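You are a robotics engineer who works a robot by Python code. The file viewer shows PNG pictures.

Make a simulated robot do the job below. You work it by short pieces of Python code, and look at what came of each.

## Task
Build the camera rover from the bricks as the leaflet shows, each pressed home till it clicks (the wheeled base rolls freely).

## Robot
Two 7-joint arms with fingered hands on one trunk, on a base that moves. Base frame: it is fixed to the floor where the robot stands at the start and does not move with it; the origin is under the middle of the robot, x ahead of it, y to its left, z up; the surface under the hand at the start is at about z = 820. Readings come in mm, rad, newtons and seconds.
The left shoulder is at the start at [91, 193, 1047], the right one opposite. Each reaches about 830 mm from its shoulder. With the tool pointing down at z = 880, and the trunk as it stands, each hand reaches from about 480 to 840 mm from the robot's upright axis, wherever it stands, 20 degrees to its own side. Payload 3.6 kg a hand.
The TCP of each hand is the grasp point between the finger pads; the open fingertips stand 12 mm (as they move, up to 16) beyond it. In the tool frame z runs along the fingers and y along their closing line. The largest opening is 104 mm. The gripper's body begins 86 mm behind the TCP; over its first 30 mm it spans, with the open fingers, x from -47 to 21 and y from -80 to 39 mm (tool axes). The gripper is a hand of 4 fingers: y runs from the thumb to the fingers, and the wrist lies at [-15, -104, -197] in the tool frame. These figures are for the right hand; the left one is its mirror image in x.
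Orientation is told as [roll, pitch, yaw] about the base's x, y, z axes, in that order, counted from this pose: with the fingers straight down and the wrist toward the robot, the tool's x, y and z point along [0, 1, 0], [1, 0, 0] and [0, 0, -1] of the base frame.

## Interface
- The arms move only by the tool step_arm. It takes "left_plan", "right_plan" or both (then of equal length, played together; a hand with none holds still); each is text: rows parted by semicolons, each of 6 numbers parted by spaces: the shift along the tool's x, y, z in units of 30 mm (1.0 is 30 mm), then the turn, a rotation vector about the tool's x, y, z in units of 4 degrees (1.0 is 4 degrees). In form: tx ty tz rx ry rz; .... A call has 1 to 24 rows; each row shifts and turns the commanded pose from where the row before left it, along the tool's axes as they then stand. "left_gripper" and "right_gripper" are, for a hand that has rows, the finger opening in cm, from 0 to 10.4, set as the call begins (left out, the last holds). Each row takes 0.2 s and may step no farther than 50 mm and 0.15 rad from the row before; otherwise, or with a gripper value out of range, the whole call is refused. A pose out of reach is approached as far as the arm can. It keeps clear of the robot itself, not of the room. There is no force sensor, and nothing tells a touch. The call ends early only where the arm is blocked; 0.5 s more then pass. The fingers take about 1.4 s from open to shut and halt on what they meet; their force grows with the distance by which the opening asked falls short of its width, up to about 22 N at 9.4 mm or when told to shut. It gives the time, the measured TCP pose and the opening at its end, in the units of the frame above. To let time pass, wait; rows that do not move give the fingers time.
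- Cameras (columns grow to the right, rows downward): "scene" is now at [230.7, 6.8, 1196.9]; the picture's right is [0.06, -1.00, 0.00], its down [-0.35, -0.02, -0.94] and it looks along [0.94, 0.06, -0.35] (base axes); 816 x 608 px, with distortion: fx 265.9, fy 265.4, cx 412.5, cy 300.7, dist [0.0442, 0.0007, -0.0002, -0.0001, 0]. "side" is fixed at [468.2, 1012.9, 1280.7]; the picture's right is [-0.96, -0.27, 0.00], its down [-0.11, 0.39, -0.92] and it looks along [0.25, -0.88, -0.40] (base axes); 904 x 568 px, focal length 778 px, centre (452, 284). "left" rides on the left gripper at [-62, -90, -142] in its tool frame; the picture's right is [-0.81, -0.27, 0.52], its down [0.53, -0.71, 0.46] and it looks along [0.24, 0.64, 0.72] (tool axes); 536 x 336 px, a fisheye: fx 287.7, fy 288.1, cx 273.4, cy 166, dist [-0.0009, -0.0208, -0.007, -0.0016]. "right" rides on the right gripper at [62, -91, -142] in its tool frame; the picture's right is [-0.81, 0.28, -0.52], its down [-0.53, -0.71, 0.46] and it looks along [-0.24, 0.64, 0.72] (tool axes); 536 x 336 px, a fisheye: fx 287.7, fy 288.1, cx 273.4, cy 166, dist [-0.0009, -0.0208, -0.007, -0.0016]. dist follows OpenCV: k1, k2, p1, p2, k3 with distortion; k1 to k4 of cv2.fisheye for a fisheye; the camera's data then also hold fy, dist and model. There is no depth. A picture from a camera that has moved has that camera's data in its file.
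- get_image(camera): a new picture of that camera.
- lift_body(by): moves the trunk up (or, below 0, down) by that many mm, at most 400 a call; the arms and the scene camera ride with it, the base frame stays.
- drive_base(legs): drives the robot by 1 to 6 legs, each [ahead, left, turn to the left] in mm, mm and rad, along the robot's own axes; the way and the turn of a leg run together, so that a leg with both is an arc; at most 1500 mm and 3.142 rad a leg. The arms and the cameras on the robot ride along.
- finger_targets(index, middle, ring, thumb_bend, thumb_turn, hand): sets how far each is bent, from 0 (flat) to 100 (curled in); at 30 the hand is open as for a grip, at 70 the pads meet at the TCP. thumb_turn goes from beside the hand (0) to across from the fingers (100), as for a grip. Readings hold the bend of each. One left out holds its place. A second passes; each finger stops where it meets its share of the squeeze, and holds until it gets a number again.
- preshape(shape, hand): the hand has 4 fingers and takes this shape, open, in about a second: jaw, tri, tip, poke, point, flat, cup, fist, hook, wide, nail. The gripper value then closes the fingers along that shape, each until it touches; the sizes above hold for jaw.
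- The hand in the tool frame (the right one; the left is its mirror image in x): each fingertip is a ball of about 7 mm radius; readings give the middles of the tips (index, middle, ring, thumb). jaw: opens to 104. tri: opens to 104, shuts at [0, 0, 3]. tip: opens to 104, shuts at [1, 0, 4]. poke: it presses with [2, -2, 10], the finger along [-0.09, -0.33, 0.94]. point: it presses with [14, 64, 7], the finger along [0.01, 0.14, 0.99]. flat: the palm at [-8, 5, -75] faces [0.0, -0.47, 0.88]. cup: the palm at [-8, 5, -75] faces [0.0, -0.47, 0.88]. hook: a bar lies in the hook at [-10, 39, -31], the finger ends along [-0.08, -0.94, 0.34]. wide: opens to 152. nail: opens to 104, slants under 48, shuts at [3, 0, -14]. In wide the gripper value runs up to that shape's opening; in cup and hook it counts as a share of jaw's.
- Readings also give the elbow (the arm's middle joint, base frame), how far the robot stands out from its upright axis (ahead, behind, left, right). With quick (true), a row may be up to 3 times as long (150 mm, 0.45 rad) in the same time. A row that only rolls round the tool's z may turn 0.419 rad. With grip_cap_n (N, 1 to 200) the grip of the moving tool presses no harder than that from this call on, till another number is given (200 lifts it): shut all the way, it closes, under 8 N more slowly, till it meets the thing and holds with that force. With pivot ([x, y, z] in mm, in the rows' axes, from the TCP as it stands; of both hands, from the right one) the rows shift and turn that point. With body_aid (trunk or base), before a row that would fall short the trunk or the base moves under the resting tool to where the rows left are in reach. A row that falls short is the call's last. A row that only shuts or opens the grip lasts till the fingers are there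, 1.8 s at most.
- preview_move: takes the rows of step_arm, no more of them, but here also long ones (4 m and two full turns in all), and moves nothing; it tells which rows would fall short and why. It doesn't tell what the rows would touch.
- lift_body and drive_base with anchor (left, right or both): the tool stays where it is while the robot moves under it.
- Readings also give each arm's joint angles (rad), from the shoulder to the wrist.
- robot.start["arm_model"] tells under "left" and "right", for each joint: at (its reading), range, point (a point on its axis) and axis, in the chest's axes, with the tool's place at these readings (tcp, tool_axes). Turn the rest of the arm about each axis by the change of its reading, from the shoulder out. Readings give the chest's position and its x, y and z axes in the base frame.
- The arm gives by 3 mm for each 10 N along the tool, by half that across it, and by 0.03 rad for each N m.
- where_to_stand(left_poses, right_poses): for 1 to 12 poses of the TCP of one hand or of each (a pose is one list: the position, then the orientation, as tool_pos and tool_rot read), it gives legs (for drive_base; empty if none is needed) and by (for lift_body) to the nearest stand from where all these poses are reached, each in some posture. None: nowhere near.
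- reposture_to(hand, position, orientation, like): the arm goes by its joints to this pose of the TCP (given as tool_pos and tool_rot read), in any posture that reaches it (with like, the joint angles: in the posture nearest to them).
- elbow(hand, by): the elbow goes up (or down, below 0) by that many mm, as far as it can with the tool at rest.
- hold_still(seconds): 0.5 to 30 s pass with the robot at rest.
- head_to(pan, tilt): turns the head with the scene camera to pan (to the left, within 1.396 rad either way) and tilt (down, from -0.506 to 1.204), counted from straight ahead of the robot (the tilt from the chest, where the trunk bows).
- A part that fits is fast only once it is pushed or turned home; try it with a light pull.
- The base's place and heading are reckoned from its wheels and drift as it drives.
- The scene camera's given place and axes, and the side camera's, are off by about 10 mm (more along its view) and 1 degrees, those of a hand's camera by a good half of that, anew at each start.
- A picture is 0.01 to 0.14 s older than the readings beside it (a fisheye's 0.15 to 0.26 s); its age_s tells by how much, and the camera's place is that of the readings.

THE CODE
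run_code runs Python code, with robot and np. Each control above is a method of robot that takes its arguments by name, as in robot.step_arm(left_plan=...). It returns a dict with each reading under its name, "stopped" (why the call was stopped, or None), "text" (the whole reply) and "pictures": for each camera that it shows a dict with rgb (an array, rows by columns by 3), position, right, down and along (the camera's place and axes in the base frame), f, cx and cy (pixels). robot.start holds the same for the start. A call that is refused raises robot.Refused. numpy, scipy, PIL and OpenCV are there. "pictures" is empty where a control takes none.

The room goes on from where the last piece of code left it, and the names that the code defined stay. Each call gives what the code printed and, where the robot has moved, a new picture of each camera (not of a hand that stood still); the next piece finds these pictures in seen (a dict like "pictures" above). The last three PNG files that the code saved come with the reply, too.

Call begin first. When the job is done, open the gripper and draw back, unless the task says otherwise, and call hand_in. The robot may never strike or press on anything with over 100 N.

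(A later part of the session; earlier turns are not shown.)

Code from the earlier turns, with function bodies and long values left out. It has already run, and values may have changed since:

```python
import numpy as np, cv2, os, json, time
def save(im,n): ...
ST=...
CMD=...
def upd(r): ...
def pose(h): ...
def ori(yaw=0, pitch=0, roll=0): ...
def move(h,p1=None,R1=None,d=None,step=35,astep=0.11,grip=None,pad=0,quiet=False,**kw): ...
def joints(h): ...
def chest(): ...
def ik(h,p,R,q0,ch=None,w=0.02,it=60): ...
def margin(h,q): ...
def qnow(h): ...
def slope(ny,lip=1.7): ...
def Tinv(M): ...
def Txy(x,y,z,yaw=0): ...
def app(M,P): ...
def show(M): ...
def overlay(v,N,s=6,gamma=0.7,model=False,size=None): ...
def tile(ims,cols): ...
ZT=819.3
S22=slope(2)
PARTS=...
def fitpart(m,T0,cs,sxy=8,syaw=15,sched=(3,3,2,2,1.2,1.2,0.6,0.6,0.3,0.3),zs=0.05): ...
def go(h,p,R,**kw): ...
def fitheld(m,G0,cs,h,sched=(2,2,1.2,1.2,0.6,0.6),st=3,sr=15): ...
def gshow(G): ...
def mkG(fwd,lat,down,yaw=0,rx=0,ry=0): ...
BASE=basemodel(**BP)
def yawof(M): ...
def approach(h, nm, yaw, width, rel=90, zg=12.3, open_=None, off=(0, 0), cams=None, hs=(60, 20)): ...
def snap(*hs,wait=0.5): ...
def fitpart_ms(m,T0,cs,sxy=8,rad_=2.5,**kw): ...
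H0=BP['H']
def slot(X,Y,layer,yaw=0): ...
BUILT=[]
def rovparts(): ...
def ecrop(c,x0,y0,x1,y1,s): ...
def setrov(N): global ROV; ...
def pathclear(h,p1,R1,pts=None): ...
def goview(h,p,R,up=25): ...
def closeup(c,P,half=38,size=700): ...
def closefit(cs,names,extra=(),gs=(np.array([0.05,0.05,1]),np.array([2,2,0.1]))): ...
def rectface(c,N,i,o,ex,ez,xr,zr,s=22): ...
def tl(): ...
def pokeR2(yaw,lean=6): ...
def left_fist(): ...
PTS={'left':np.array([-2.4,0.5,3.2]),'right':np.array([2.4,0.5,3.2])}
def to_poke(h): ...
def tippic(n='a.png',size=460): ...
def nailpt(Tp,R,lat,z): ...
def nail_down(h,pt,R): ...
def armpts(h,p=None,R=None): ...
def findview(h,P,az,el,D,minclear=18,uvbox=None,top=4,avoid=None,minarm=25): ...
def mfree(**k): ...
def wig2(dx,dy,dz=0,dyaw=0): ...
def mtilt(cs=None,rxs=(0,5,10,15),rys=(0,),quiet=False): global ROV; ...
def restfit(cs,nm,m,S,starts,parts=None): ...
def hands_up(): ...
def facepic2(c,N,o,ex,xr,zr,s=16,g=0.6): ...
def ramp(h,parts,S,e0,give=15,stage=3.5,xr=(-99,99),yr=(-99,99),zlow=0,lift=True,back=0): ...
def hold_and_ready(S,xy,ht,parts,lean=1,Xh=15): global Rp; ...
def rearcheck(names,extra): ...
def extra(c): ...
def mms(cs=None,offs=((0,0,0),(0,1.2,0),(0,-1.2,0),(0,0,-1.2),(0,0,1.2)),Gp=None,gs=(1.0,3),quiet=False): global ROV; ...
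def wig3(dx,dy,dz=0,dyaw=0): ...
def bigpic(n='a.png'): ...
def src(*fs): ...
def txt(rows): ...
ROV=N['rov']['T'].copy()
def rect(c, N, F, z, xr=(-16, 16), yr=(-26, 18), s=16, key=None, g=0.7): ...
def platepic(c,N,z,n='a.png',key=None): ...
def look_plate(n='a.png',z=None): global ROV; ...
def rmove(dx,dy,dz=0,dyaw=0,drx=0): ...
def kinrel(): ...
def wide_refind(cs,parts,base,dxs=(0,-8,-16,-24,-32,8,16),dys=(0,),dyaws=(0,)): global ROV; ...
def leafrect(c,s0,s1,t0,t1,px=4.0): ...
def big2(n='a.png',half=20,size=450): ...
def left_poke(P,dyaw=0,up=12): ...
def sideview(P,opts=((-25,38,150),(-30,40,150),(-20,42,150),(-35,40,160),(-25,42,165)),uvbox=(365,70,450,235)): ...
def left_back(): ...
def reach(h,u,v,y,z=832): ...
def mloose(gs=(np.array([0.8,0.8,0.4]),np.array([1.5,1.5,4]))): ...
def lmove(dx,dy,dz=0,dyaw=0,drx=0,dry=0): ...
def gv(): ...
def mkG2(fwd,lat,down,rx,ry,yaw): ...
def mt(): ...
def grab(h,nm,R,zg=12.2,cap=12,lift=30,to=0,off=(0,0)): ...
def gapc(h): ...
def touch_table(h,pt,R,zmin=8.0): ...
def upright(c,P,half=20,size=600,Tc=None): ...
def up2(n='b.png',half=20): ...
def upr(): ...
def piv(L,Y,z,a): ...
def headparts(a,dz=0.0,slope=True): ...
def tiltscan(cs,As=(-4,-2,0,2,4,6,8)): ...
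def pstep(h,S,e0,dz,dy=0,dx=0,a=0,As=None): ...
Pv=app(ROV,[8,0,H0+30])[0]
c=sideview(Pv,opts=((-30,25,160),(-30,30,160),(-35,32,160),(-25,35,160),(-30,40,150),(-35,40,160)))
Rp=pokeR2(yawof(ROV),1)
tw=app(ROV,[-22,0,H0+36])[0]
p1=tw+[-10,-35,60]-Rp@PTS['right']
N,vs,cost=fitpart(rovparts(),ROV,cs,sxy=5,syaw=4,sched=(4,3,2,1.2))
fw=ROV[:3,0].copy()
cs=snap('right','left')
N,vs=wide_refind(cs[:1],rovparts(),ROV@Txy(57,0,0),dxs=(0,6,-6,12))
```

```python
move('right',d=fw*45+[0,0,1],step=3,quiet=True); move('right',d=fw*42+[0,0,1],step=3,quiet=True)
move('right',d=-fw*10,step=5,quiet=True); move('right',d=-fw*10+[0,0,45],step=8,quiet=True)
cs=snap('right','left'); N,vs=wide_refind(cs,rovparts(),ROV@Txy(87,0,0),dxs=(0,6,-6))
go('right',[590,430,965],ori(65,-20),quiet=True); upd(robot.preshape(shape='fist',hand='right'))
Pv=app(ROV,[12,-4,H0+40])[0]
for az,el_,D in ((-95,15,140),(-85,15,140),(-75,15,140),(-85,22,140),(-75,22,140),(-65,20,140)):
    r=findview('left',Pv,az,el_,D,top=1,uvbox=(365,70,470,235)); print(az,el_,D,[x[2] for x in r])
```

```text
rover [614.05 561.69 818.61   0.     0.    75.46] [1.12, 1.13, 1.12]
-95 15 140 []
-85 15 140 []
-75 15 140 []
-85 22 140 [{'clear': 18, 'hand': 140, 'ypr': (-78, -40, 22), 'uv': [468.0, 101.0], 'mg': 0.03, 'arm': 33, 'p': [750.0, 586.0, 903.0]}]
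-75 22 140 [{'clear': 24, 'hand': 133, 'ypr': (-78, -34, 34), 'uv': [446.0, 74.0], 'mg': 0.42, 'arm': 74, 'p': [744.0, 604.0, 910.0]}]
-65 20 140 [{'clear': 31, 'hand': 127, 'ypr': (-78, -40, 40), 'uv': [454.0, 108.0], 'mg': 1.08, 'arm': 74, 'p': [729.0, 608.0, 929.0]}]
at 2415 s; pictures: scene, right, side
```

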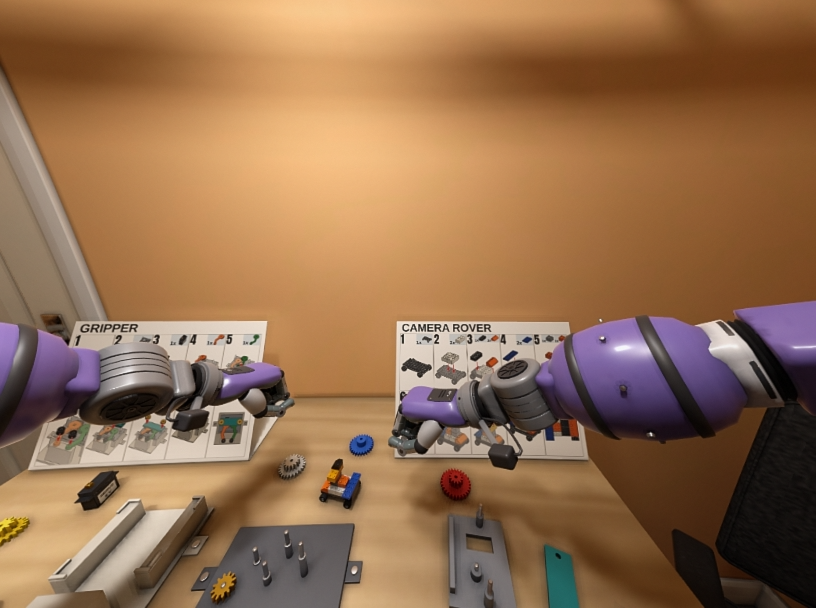

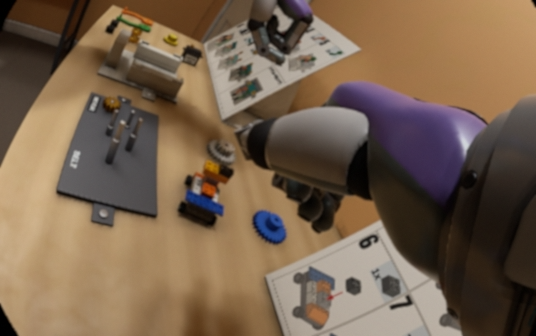

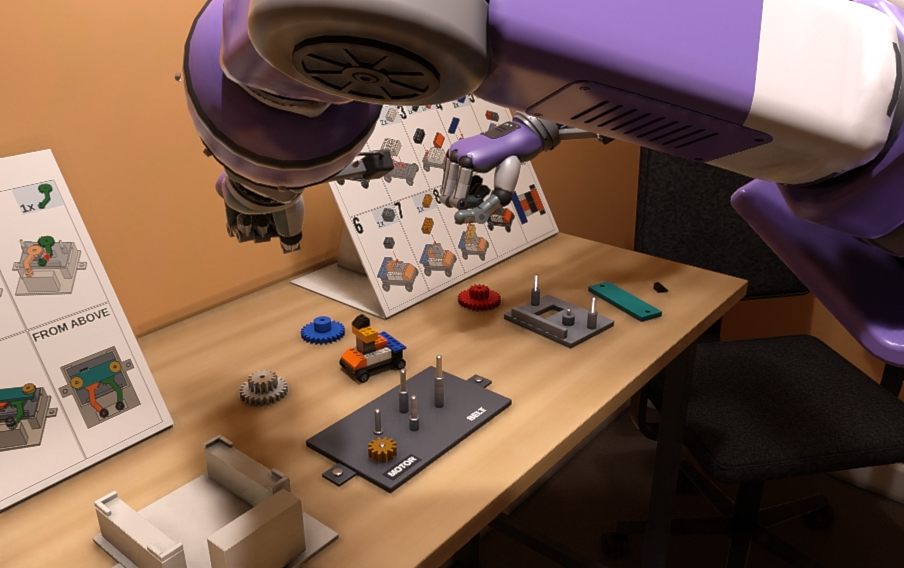

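```python
r=findview('left',Pv,-75,22,140,top=1,uvbox=(365,70,470,235)); cF=goview('left',*r[0][:2])
N,vs=closefit([cF],['yellow','slope2'],gs=(np.array([0.1,0.1,1]),np.array([3,3,0.2]))); setrov(N)
a=facepic2(cF,N,[16,0,H0],[0,1,0],(-22,22),(8,52),s=20)
save(a,'a.png'); save(upright(cF,Pv,22,900),'b.png'); save(overlay(vs[0],N,size=800,gamma=0.6),'c.png')
```

```text
yellow [-0.09 -0.06  0.04 -0.14  0.95  0.07] sd [0.09 0.06 0.07 0.18 0.25 0.17]
slope2 [ 0.16 -0.26  0.15  0.74 -0.76 -0.03] sd [0.09 0.06 0.06 0.29 0.34 0.19]
at 2419 s; pictures: scene, left, side, a.png, b.png, c.png
```

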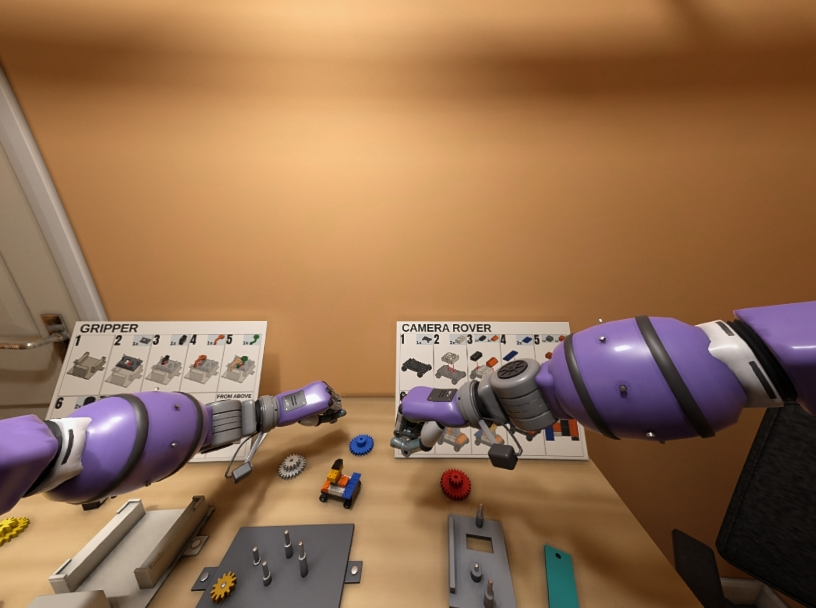

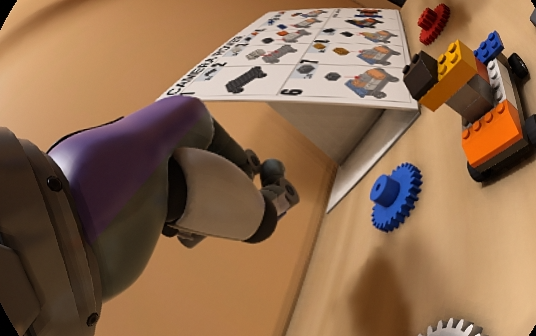

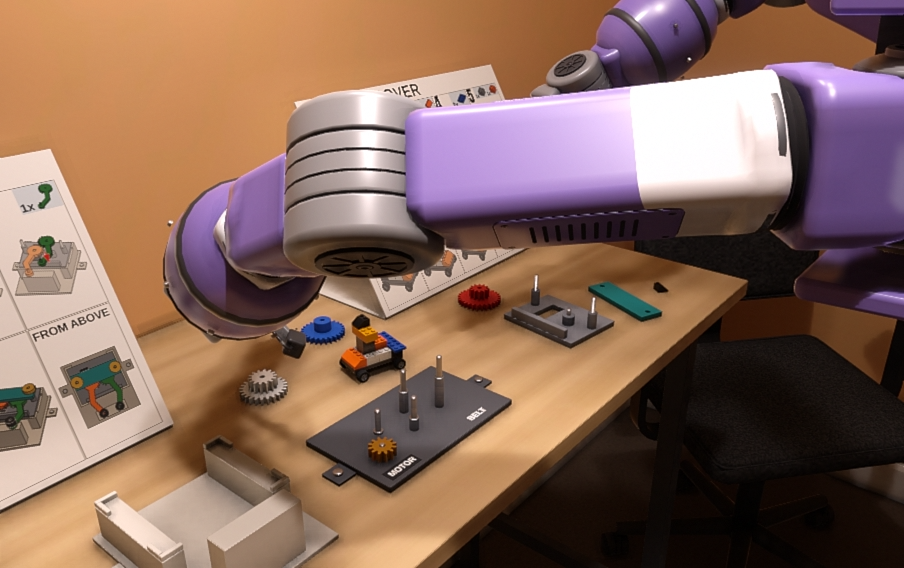

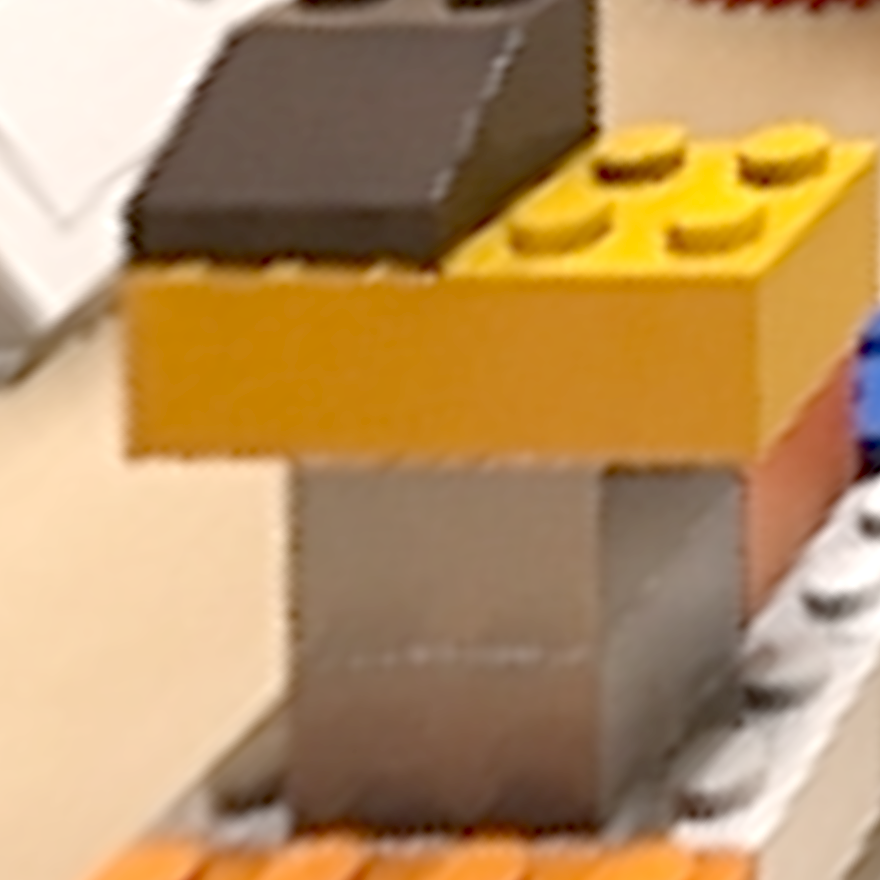

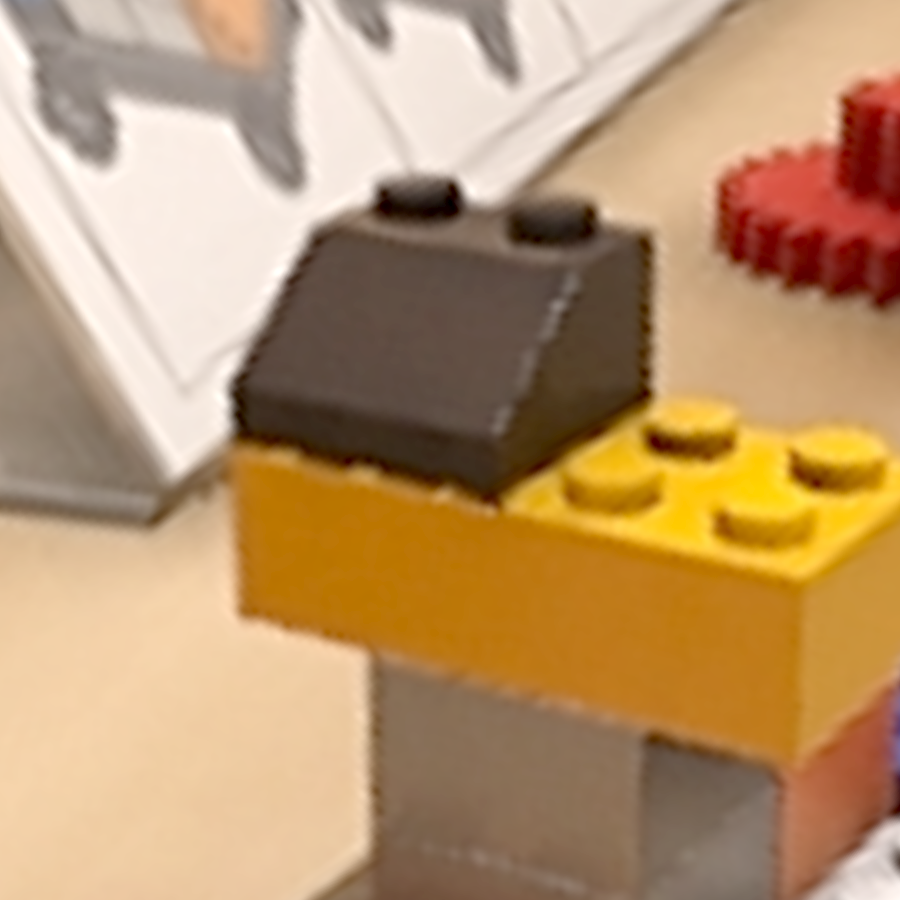

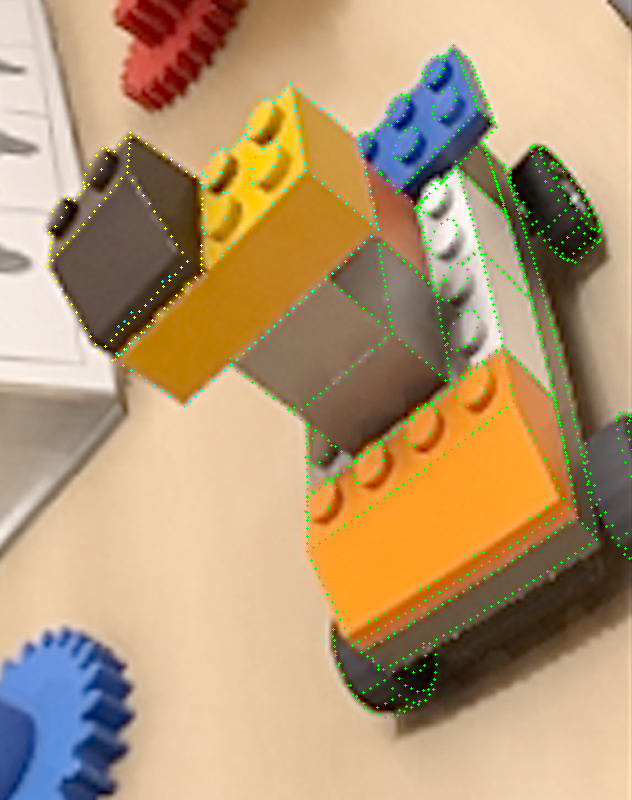

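```python
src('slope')
import matplotlib
matplotlib.use('Agg'); import matplotlib.pyplot as plt
fig,ax=plt.subplots(3,1,figsize=(9,10))
for k,(o,yr,lab) in enumerate((([15.9,0,H0+38.4],(-13,-3),'black'),([15.9,0,H0+38.4],(3,13),'yellow free'),([31.9,0,H0],(-8,10),'orange'))):
    im,xs,zs=rectface(cF,N,0,o,[0,1,0],[0,0,1],yr,(-12,8),20); p=im.astype(float).mean(1)
    for j,cc in enumerate('rgb'): ax[k].plot(zs,p[:,j],cc)
    ax[k].set_title(lab); ax[k].set_xticks(np.arange(-12,9,1)); ax[k].grid()
fig.savefig('a.png')
```

```text
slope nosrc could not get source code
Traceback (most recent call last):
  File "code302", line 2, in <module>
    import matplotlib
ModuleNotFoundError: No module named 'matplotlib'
at 2419 s; pictures: none, as the robot has not moved
```

```python
ims=[]
for k,(o,yr,lab) in enumerate((([15.9,0,H0+38.4],(-13,-3),'black'),([15.9,0,H0+38.4],(3,13),'yellow free'),([31.9,0,H0],(-8,10),'orange'))):
    im,xs,zs=rectface(cF,N,0,o,[0,1,0],[0,0,1],yr,(-2,6),4); p=im.astype(float).mean(1)
    print(lab); print([(float(z),int(v)) for z,v in zip(zs,p[:,0])])
    im,xs,zs=rectface(cF,N,0,o,[0,1,0],[0,0,1],yr,(-3,7),60); p=im.astype(float).mean(1); ims.append((255*np.clip(np.repeat(p[:,None],250,1)/p.max(),0,1)**0.6).astype(np.uint8))
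save(np.hstack(ims),'a.png'); print(vars(S22).keys())
for k,v in vars(S22).items():
    if isinstance(v,np.ndarray) and v.ndim==2 and v.shape[1]==3: print(k,np.unique(v[:,2].round(2))[:12])
```

```text
black
[(6.0, 53), (5.75, 52), (5.5, 52), (5.25, 52), (5.0, 52), (4.75, 51), (4.5, 51), (4.25, 52), (4.0, 52), (3.75, 50), (3.5, 45), (3.25, 37), (3.0, 29), (2.75, 25), (2.5, 25), (2.25, 25), (2.0, 25), (1.75, 25), (1.5, 25), (1.25, 25), (1.0, 23), (0.75, 26), (0.5, 44), (0.25, 79), (0.0, 119), (-0.25, 147), (-0.5, 156), (-0.75, 153), (-1.0, 151), (-1.25, 151), (-1.5, 152), (-1.75, 153)]
yellow free
[(6.0, 138), (5.75, 124), (5.5, 106), (5.25, 97), (5.0, 98), (4.75, 109), (4.5, 134), (4.25, 169), (4.0, 197), (3.75, 212), (3.5, 218), (3.25, 222), (3.0, 224), (2.75, 224), (2.5, 215), (2.25, 198), (2.0, 181), (1.75, 177), (1.5, 177), (1.25, 180), (1.0, 196), (0.75, 219), (0.5, 238), (0.25, 244), (0.0, 227), (-0.25, 191), (-0.5, 162), (-0.75, 154), (-1.0, 156), (-1.25, 158), (-1.5, 159), (-1.75, 159)]
orange
[(6.0, 254), (5.75, 254), (5.5, 254), (5.25, 254), (5.0, 254), (4.75, 254), (4.5, 254), (4.25, 254), (4.0, 254), (3.75, 246), (3.5, 226), (3.25, 200), (3.0, 179), (2.75, 167), (2.5, 164), (2.25, 164), (2.0, 164), (1.75, 163), (1.5, 162), (1.25, 160), (1.0, 157), (0.75, 152), (0.5, 141), (0.25, 123), (0.0, 100), (-0.25, 79), (-0.5, 65), (-0.75, 60), (-1.0, 59), (-1.25, 58), (-1.5, 57), (-1.75, 57)]
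dict_keys(['faces', 'studs', 'cls', 'name', 'nb', 'top', 'nc', 'V'])
studs [9.6]
V [0.  1.7 9.6]
at 2419 s; pictures: a.png
```

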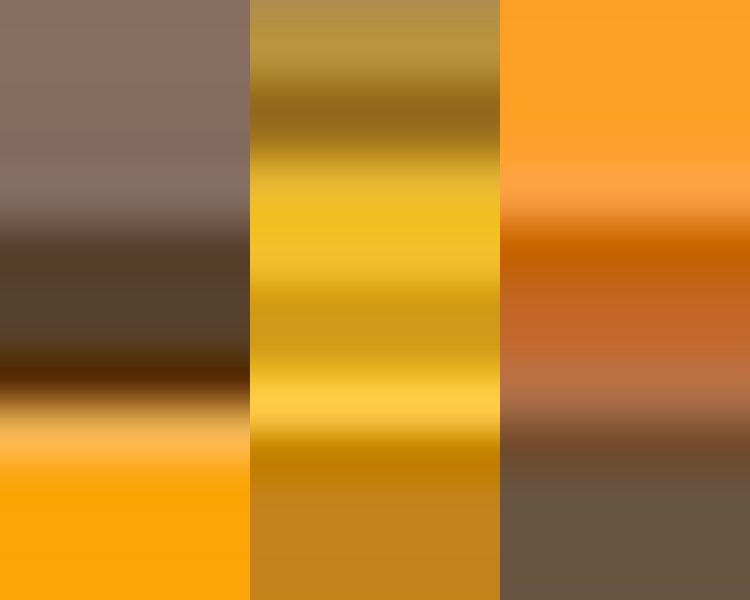

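```python
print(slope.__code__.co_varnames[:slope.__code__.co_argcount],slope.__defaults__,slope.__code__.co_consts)
print(S22.V, type(S22.faces), S22.faces[0], S22.cls, S22.nb,S22.top,S22.nc)
import copy
def relip(M,z0=1.7,z1=3.3):
    M=copy.deepcopy(M)
    def fix(o):
        if isinstance(o,np.ndarray) and o.dtype.kind=='f' and o.ndim==2 and o.shape[1]==3:
            k=np.abs(o[:,2]-z0)<1e-6; o[k,2]=z1
        elif isinstance(o,(list,tuple)):
            for x in o: fix(x)
    for v in vars(M).values(): fix(v)
    return M
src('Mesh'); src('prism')
```

```text
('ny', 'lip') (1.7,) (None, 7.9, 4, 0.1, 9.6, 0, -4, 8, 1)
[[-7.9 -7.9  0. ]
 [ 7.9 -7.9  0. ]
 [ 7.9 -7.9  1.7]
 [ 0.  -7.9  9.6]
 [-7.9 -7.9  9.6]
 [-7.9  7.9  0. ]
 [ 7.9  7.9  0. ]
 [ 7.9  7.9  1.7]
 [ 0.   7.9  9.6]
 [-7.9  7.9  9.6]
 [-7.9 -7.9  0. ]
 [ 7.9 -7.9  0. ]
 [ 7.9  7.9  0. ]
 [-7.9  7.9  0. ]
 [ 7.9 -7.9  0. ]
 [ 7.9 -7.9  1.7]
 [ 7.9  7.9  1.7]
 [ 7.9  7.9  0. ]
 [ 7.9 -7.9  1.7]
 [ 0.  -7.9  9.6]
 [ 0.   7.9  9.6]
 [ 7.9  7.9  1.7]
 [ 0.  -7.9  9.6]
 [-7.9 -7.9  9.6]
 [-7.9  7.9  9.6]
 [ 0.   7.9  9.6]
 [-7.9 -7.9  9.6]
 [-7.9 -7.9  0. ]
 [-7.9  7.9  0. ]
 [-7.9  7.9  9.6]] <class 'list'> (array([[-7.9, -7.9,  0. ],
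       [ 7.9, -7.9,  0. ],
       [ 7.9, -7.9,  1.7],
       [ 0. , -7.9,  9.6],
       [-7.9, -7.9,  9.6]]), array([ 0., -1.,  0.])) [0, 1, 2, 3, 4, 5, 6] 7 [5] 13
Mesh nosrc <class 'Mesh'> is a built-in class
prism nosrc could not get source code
at 2419 s; pictures: none, as the robot has not moved
```

```python
S22=slope(2,3.3); S24n=slope(4,3.3)
for i,(n,mm,L) in enumerate(BUILT):
    if n=='slope2': BUILT[i]=(n,S22,L)
    if n=='oslope': print(mm.V[:,1].max()); BUILT[i]=(n,S24n,L)
print({k:(v[0] is S22, show(v[1])) for k,v in PARTS.items()})
for k in PARTS:
    if k.startswith('slope'): PARTS[k]=(S22,PARTS[k][1])
B={n:(mm,L) for n,mm,L in BUILT}; low=BASE+[(mm,L) for n,mm,L in BUILT if n not in('grey1','grey2','yellow','slope2')]
R0=ROV.copy()
N,vs=closefit([cF],['oslope','yellow','slope2'],gs=(np.array([0.1,0.1,1]),np.array([3,3,0.2]))); save(overlay(vs[0],N,size=800,gamma=0.6),'c.png')
ROV=Txy(578.9,421.3,ZT,75.5)
N,vs=closefit([c],['oslope','yellow','slope2'],gs=(np.array([0.1,0.1,1]),np.array([3,3,0.2]))); save(overlay(vs[0],N,size=800,gamma=0.6),'b.png')
ROV=R0
```

```text
15.9
{'yellow': (False, array([415.08, 506.21, 819.3 ,   0.  ,  -0.  ,  -3.3 ])), 'blue1': (False, array([534.01, 453.2 , 819.3 ,   0.  ,   0.  , -19.  ])), 'grey1': (False, array([623.91, 448.52, 819.3 ,   0.  ,  -0.  , -55.06])), 'black24': (False, array([605.63, 539.13, 837.17,   0.07,  -1.37,  76.25])), 'blue2': (False, array([561.2 , 146.4 , 819.28,   0.  ,   0.  , -21.07])), 'grey2': (False, array([546.41, 450.72, 819.3 ,   0.  ,  -0.  ,  47.27])), 'orange22': (False, array([609.05, 453.01, 819.3 ,  -0.  ,  -0.  ,  51.91])), 'slope1': (False, array([ 457.22,  145.6 ,  819.3 ,   -0.  ,    0.  , -126.69])), 'slope2': (False, array([752.29, 632.1 , 819.3 ,  -0.  ,  -0.  ,  89.46])), 'oslope':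 (False, array([406.98, 707.57, 819.31,  -0.  ,  -0.  ,  69.27]))}
oslope [ 0.01  0.03 -0.04 -0.14  0.58 -0.1 ] sd [0.08 0.07 0.08 0.2  0.47 0.17]
yellow [-0.02 -0.1   0.1  -0.35  0.84  0.04] sd [0.09 0.06 0.07 0.17 0.25 0.17]
slope2 [ 0.01 -0.13  0.07  1.11  0.54  0.14] sd [0.09 0.07 0.06 0.31 0.35 0.19]
oslope [-0.07  0.02  0.08  0.14  0.2  -0.03] sd [0.07 0.1  0.09 0.25 0.51 0.16]
yellow [ 0.04 -0.04  0.23 -0.13  0.54 -0.04] sd [0.06 0.1  0.08 0.3  0.28 0.16]
slope2 [ 0.13 -0.05  0.28 -0.06  2.47 -0.09] sd [0.06 0.1  0.08 0.45 0.55 0.18]
at 2419 s; pictures: c.png, b.png
```

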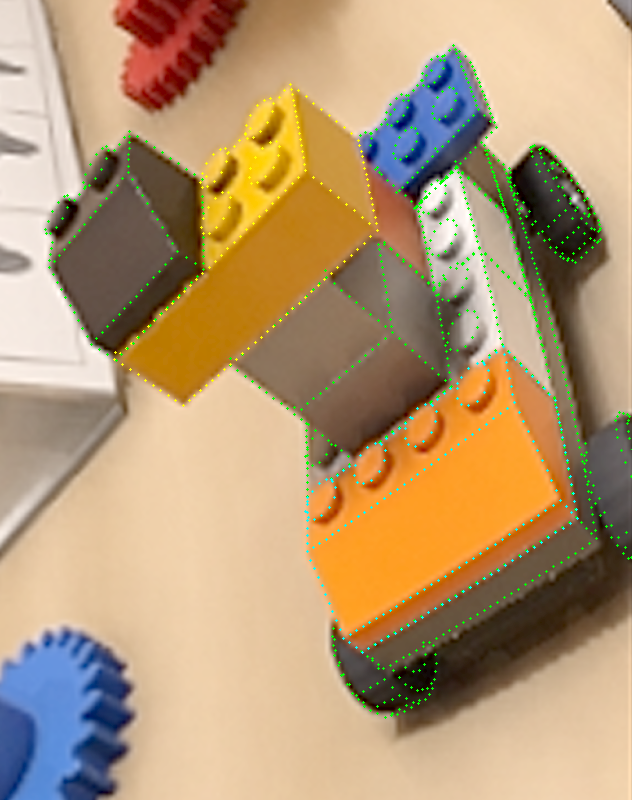

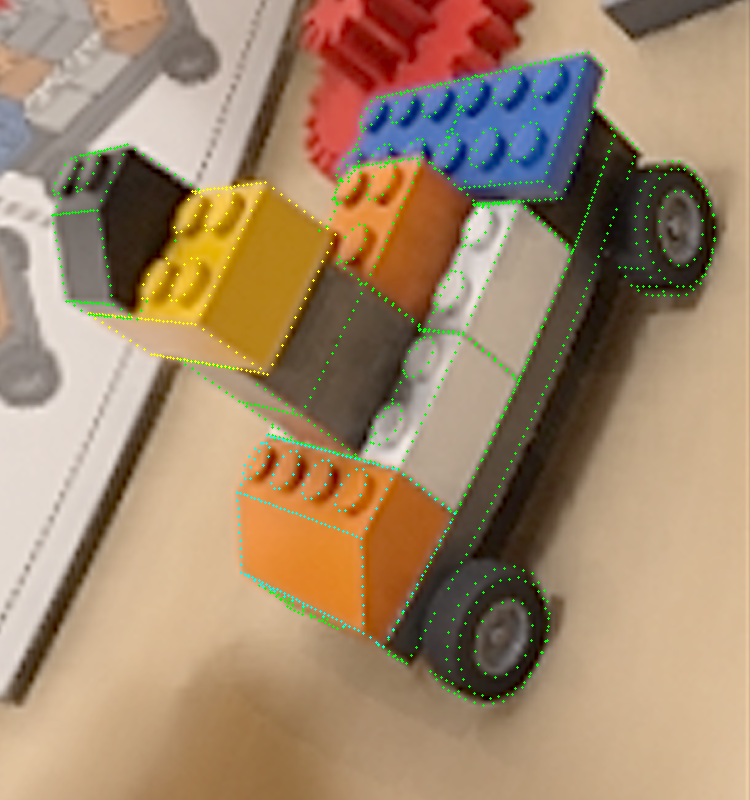

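```python
R0=np.array([[0,1,0],[1,0,0],[0,0,-1.]])
import dis,types
mine={'B','A','Bq','low','IM','As','c','a','b','r','st','pp','fw','res','P','Pv','Pp','Pc','Ty','Sy','L','N','vs','t','cur','el','ims','cs','q','e','p','p1','pa','tw','k','o','im','xs','zs','i','n','mm','uv','yr','lab','zj','names','cost','az','D','dy','lean','parts','m','S','R0','v','f','copy','dis'}
def used(co):
    s={i.argval for i in dis.get_instructions(co) if i.opname=='LOAD_GLOBAL'}
    for k in co.co_consts:
        if isinstance(k,types.CodeType): s|=used(k)
    return s
for name,fn in list(globals().items()):
    fs=[fn] if isinstance(fn,types.FunctionType) else ([x for x in vars(fn).values() if isinstance(x,types.FunctionType)] if isinstance(fn,type) and name in('View','Mesh','Tracker') else [])
    for x in fs:
        if x.__code__.co_filename.startswith('code'):
            u=used(x.__code__)&mine
            if u: print(name,u)
print(ori(0).round(2)); print(np.abs(pose('left')[1]-CMD['left'][1]).max())
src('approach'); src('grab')
```

```text
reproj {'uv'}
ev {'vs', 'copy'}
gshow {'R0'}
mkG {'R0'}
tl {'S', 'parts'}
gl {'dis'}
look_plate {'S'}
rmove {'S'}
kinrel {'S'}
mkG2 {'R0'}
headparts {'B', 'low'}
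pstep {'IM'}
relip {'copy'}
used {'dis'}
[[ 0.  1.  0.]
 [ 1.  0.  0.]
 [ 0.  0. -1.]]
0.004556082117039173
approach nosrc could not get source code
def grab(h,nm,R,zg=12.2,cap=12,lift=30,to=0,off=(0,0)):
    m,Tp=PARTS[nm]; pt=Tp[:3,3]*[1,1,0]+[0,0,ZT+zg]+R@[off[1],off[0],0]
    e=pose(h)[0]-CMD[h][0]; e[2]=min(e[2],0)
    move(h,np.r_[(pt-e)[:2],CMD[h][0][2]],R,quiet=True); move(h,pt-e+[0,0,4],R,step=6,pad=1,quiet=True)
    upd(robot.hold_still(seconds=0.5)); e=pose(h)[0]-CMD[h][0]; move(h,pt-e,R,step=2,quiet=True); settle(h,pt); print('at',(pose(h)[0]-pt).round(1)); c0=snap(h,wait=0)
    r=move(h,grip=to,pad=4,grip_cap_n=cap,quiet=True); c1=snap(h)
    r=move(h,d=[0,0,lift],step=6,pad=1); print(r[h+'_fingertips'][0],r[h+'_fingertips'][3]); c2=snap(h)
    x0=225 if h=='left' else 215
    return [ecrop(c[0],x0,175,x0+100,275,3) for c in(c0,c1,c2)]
at 2419 s; pictures: none, as the robot has not moved
```

```python
f=approach; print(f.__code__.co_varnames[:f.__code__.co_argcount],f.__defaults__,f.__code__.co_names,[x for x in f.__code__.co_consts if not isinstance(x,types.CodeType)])
move('left',d=[-10,0,45],step=10,quiet=True); go('left',[640,660,985],ori(-25,-15),quiet=True,astep=0.09)
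upd(robot.preshape(shape='tip',hand='right'))
go('right',[530,270,965],ori(30,-10),quiet=True,astep=0.09)
Tp=PARTS['slope1'][1]; print(show(Tp))
go('right',[Tp[0,3],Tp[1,3],940],ori(-37),grip=34,quiet=True,astep=0.09); joints('right')
```

```text
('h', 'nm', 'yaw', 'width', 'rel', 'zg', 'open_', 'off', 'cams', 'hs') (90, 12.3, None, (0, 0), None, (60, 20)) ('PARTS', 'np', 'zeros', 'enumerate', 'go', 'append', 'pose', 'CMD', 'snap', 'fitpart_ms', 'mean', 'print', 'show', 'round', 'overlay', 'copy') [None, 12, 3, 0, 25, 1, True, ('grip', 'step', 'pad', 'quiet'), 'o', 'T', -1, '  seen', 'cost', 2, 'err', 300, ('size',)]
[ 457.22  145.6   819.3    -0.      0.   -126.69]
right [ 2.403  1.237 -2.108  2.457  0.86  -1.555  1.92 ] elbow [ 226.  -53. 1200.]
at 2430 s; pictures: scene, right, left, side
```

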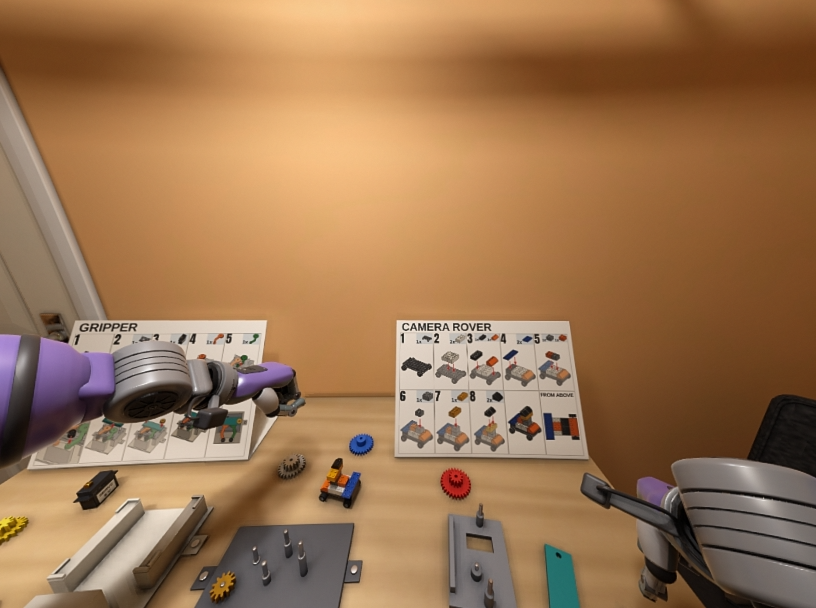

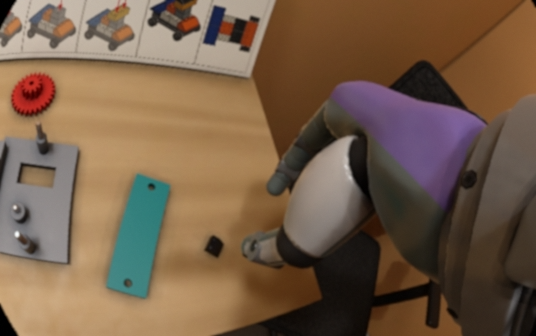

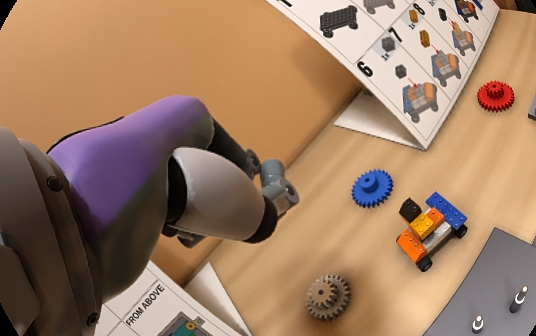

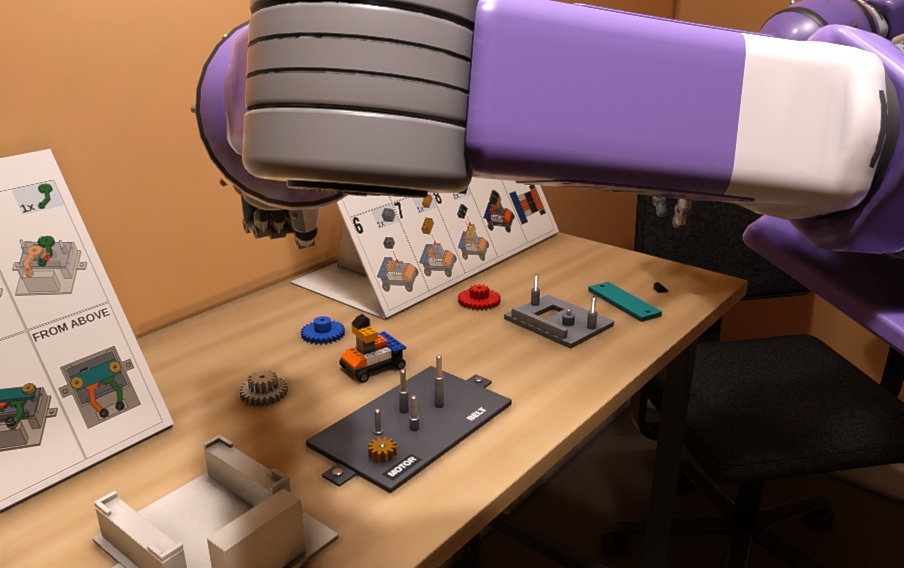

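```python
R=ori(-37); ims=[]
for hh in (60,22):
    go('right',Tp[:3,3]+[0,0,12.3+hh],R,step=15,quiet=True); cs=snap('right')
    N,vs,cost=fitpart_ms(S22,Tp,cs); Tp=N['o']['T'].copy(); print(show(Tp),round(cost,2),(pose('right')[0]-CMD['right'][0]).round(1)); joints('right')
    ims+= [closeup(cs[0],Tp[:3,3]+[0,0,5],22,440)[:440,:440],overlay(vs[0],N,size=440,gamma=0.6)]
PARTS['slope1']=(S22,Tp); save(tile(ims,2),'a.png'); print(margin('right',qnow('right')))
```

```text
[ 455.68  144.29  819.29   -0.     -0.   -126.81] 0.7 [-4.8  5.6 -4.5]
right [ 2.26   1.197 -2.155  2.414  0.703 -1.496  2.   ] elbow [ 243.  -48. 1183.]
[ 454.36  143.57  819.28   -0.      0.   -125.81] 0.66 [-6.5  6.  -2.5]
right [ 2.079  1.183 -2.103  2.367  0.581 -1.47   2.033] elbow [ 248.  -44. 1159.]
0.1462699999999999
at 2433 s; pictures: scene, right, side, a.png
```

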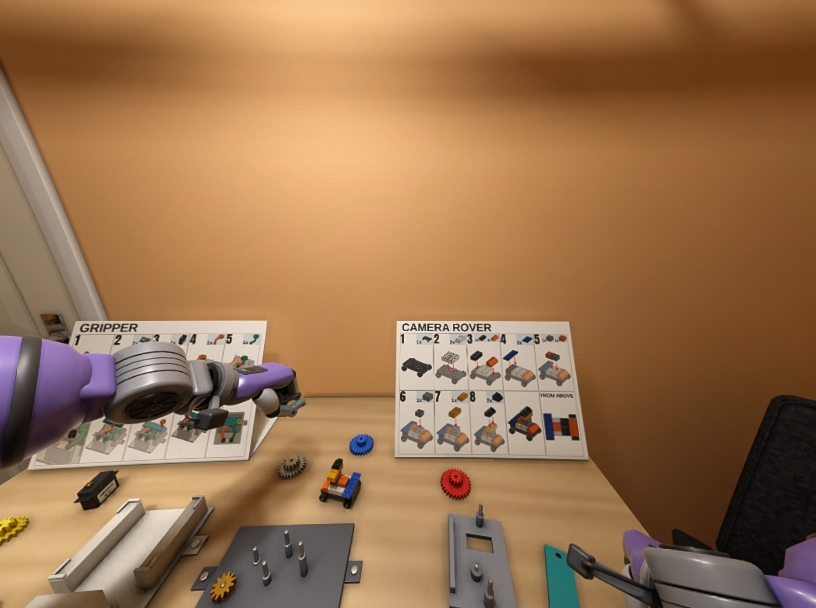

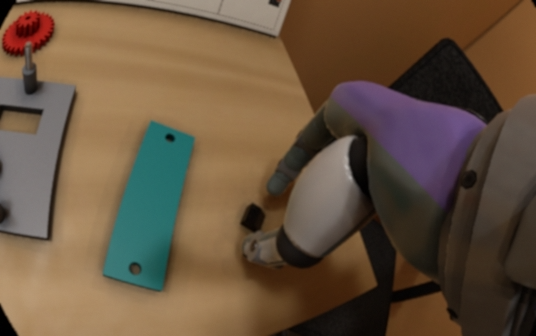

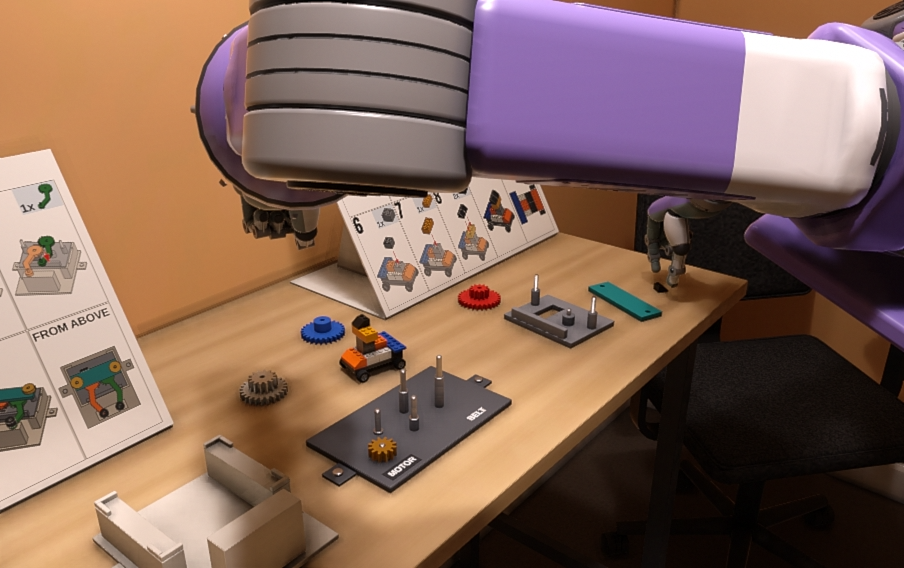

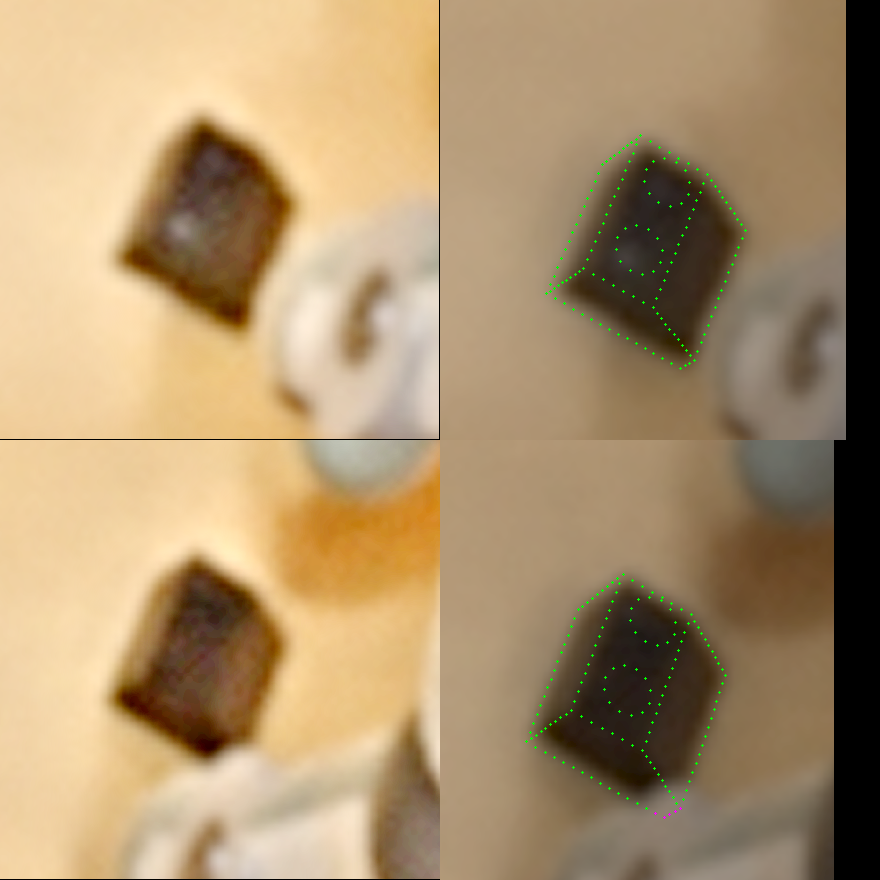

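```python
R=ori(yawof(Tp)+90); pt=app(Tp,[-1.0,0,12.5])[0]
g=touch_table('right',pt,R)
move('right',d=[0,0,max(g-0.8,0)],step=2,quiet=True); c0=snap('right')
print(pose('right')[0]-pt)
move('right',grip=0,pad=5,grip_cap_n=8,quiet=True); c1=snap('right'); print(gapc('right'),ST['right_opening'],ST['right_fingertips'])
save(tile([ecrop(x[0],215,175,315,275,4.5) for x in(c0,c1)],2),'a.png')
```

```text
[(12.6, -0.4), (12.0, 0.3), (12.3, 1.9)] xy err [-0.5  0.9] [0.4, 22.9, 4.0] [-0.3, -24.1, 2.9]
[-0.409  1.714 -0.181]
(np.float64(26.9), np.float64(-1.3500000000000005)) 12.6 [[0.9, 12.1, 3.9], [-9.2, -3.2, -54.8], [-24.8, -5.6, -62.6], [0.1, -14.8, 2.5]]
at 2445 s; pictures: scene, right, side, a.png
```

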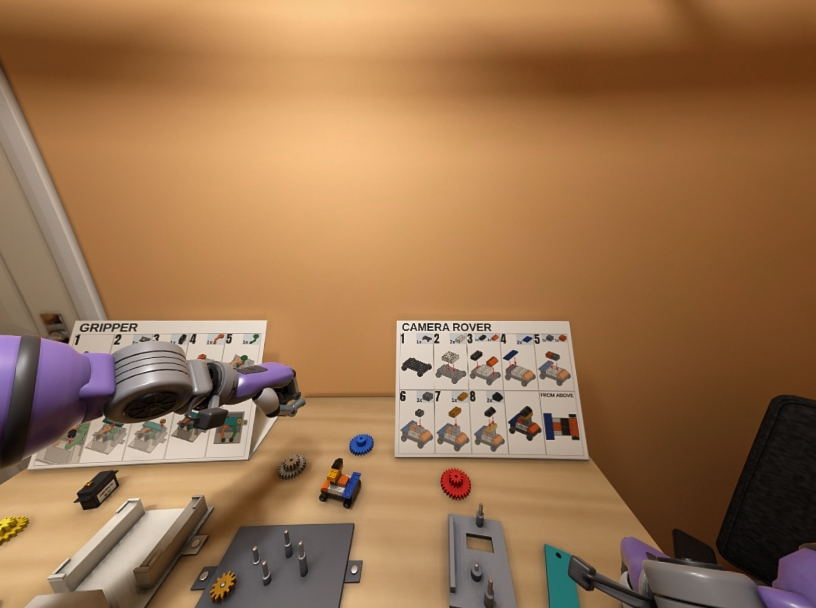

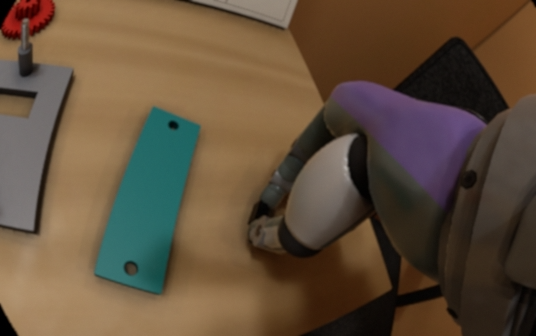

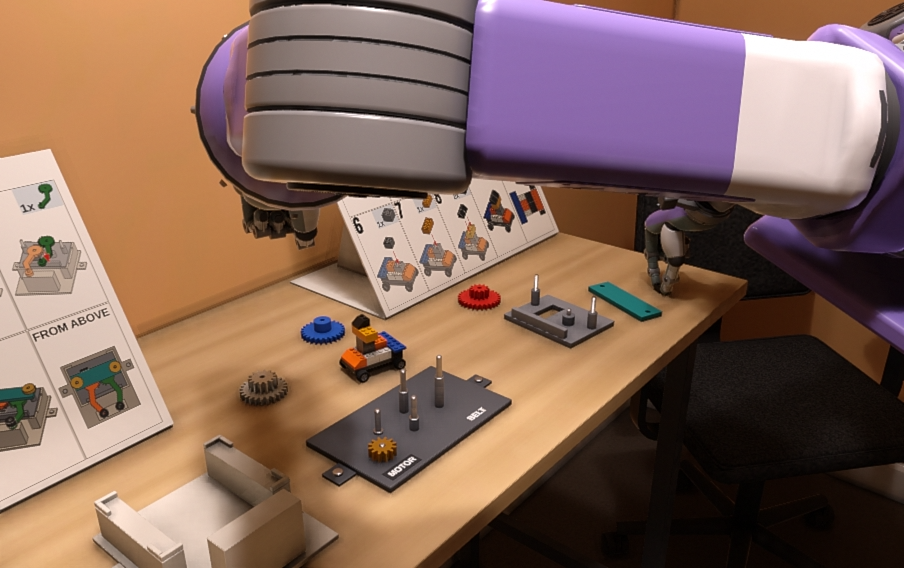

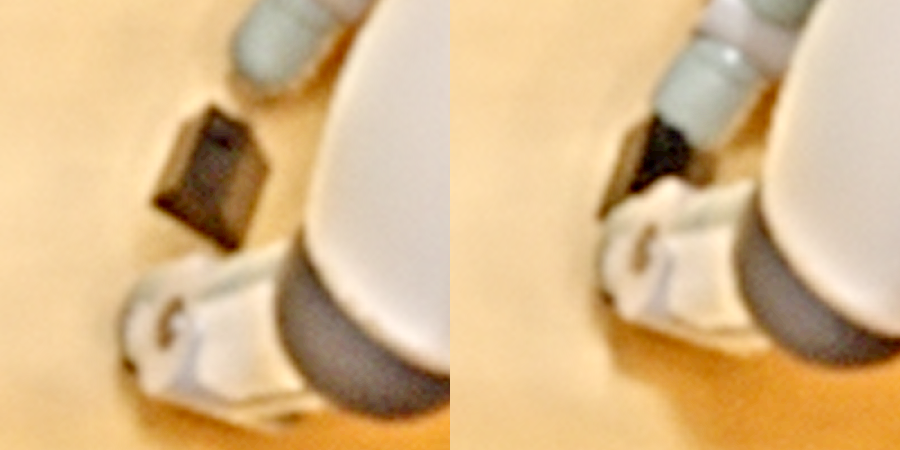

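```python
move('right',d=[0,0,18],step=4,pad=1,quiet=True); c2=snap('right'); print(gapc('right'))
N,vs,cost=fitheld(S22,mkG(-1.3,-1.5,12.4,-90),c2,'right',st=1.5,sr=4); print(gshow(N['g']['T']),cost)
save(tile([ecrop(c2[0],215,175,315,275,4.5),overlay(vs[0],N,size=450,gamma=0.6)],2),'a.png')
sv=CMD['right']
for yw in (100,110):
    q,e=ik('right',np.array([590,450,ZT+13]),ori(yw),qnow('right'),chest()); print(yw,e,margin('right',q),q.round(2))
```

```text
(np.float64(26.8), np.float64(-1.4000000000000004))
[ -0.62  -0.54 -12.01  -2.11   3.23 -88.92] 1.1030323505401611
100 2.039234021893994e-06 0.09344804372060933 [ 2.19  0.11 -2.47  1.06 -0.05  0.78  1.47]
110 1.906196338679644e-05 0.07239646974391345 [ 2.15  0.04 -2.49  0.91 -0.03  0.97  1.33]
at 2447 s; pictures: scene, right, side, a.png
```

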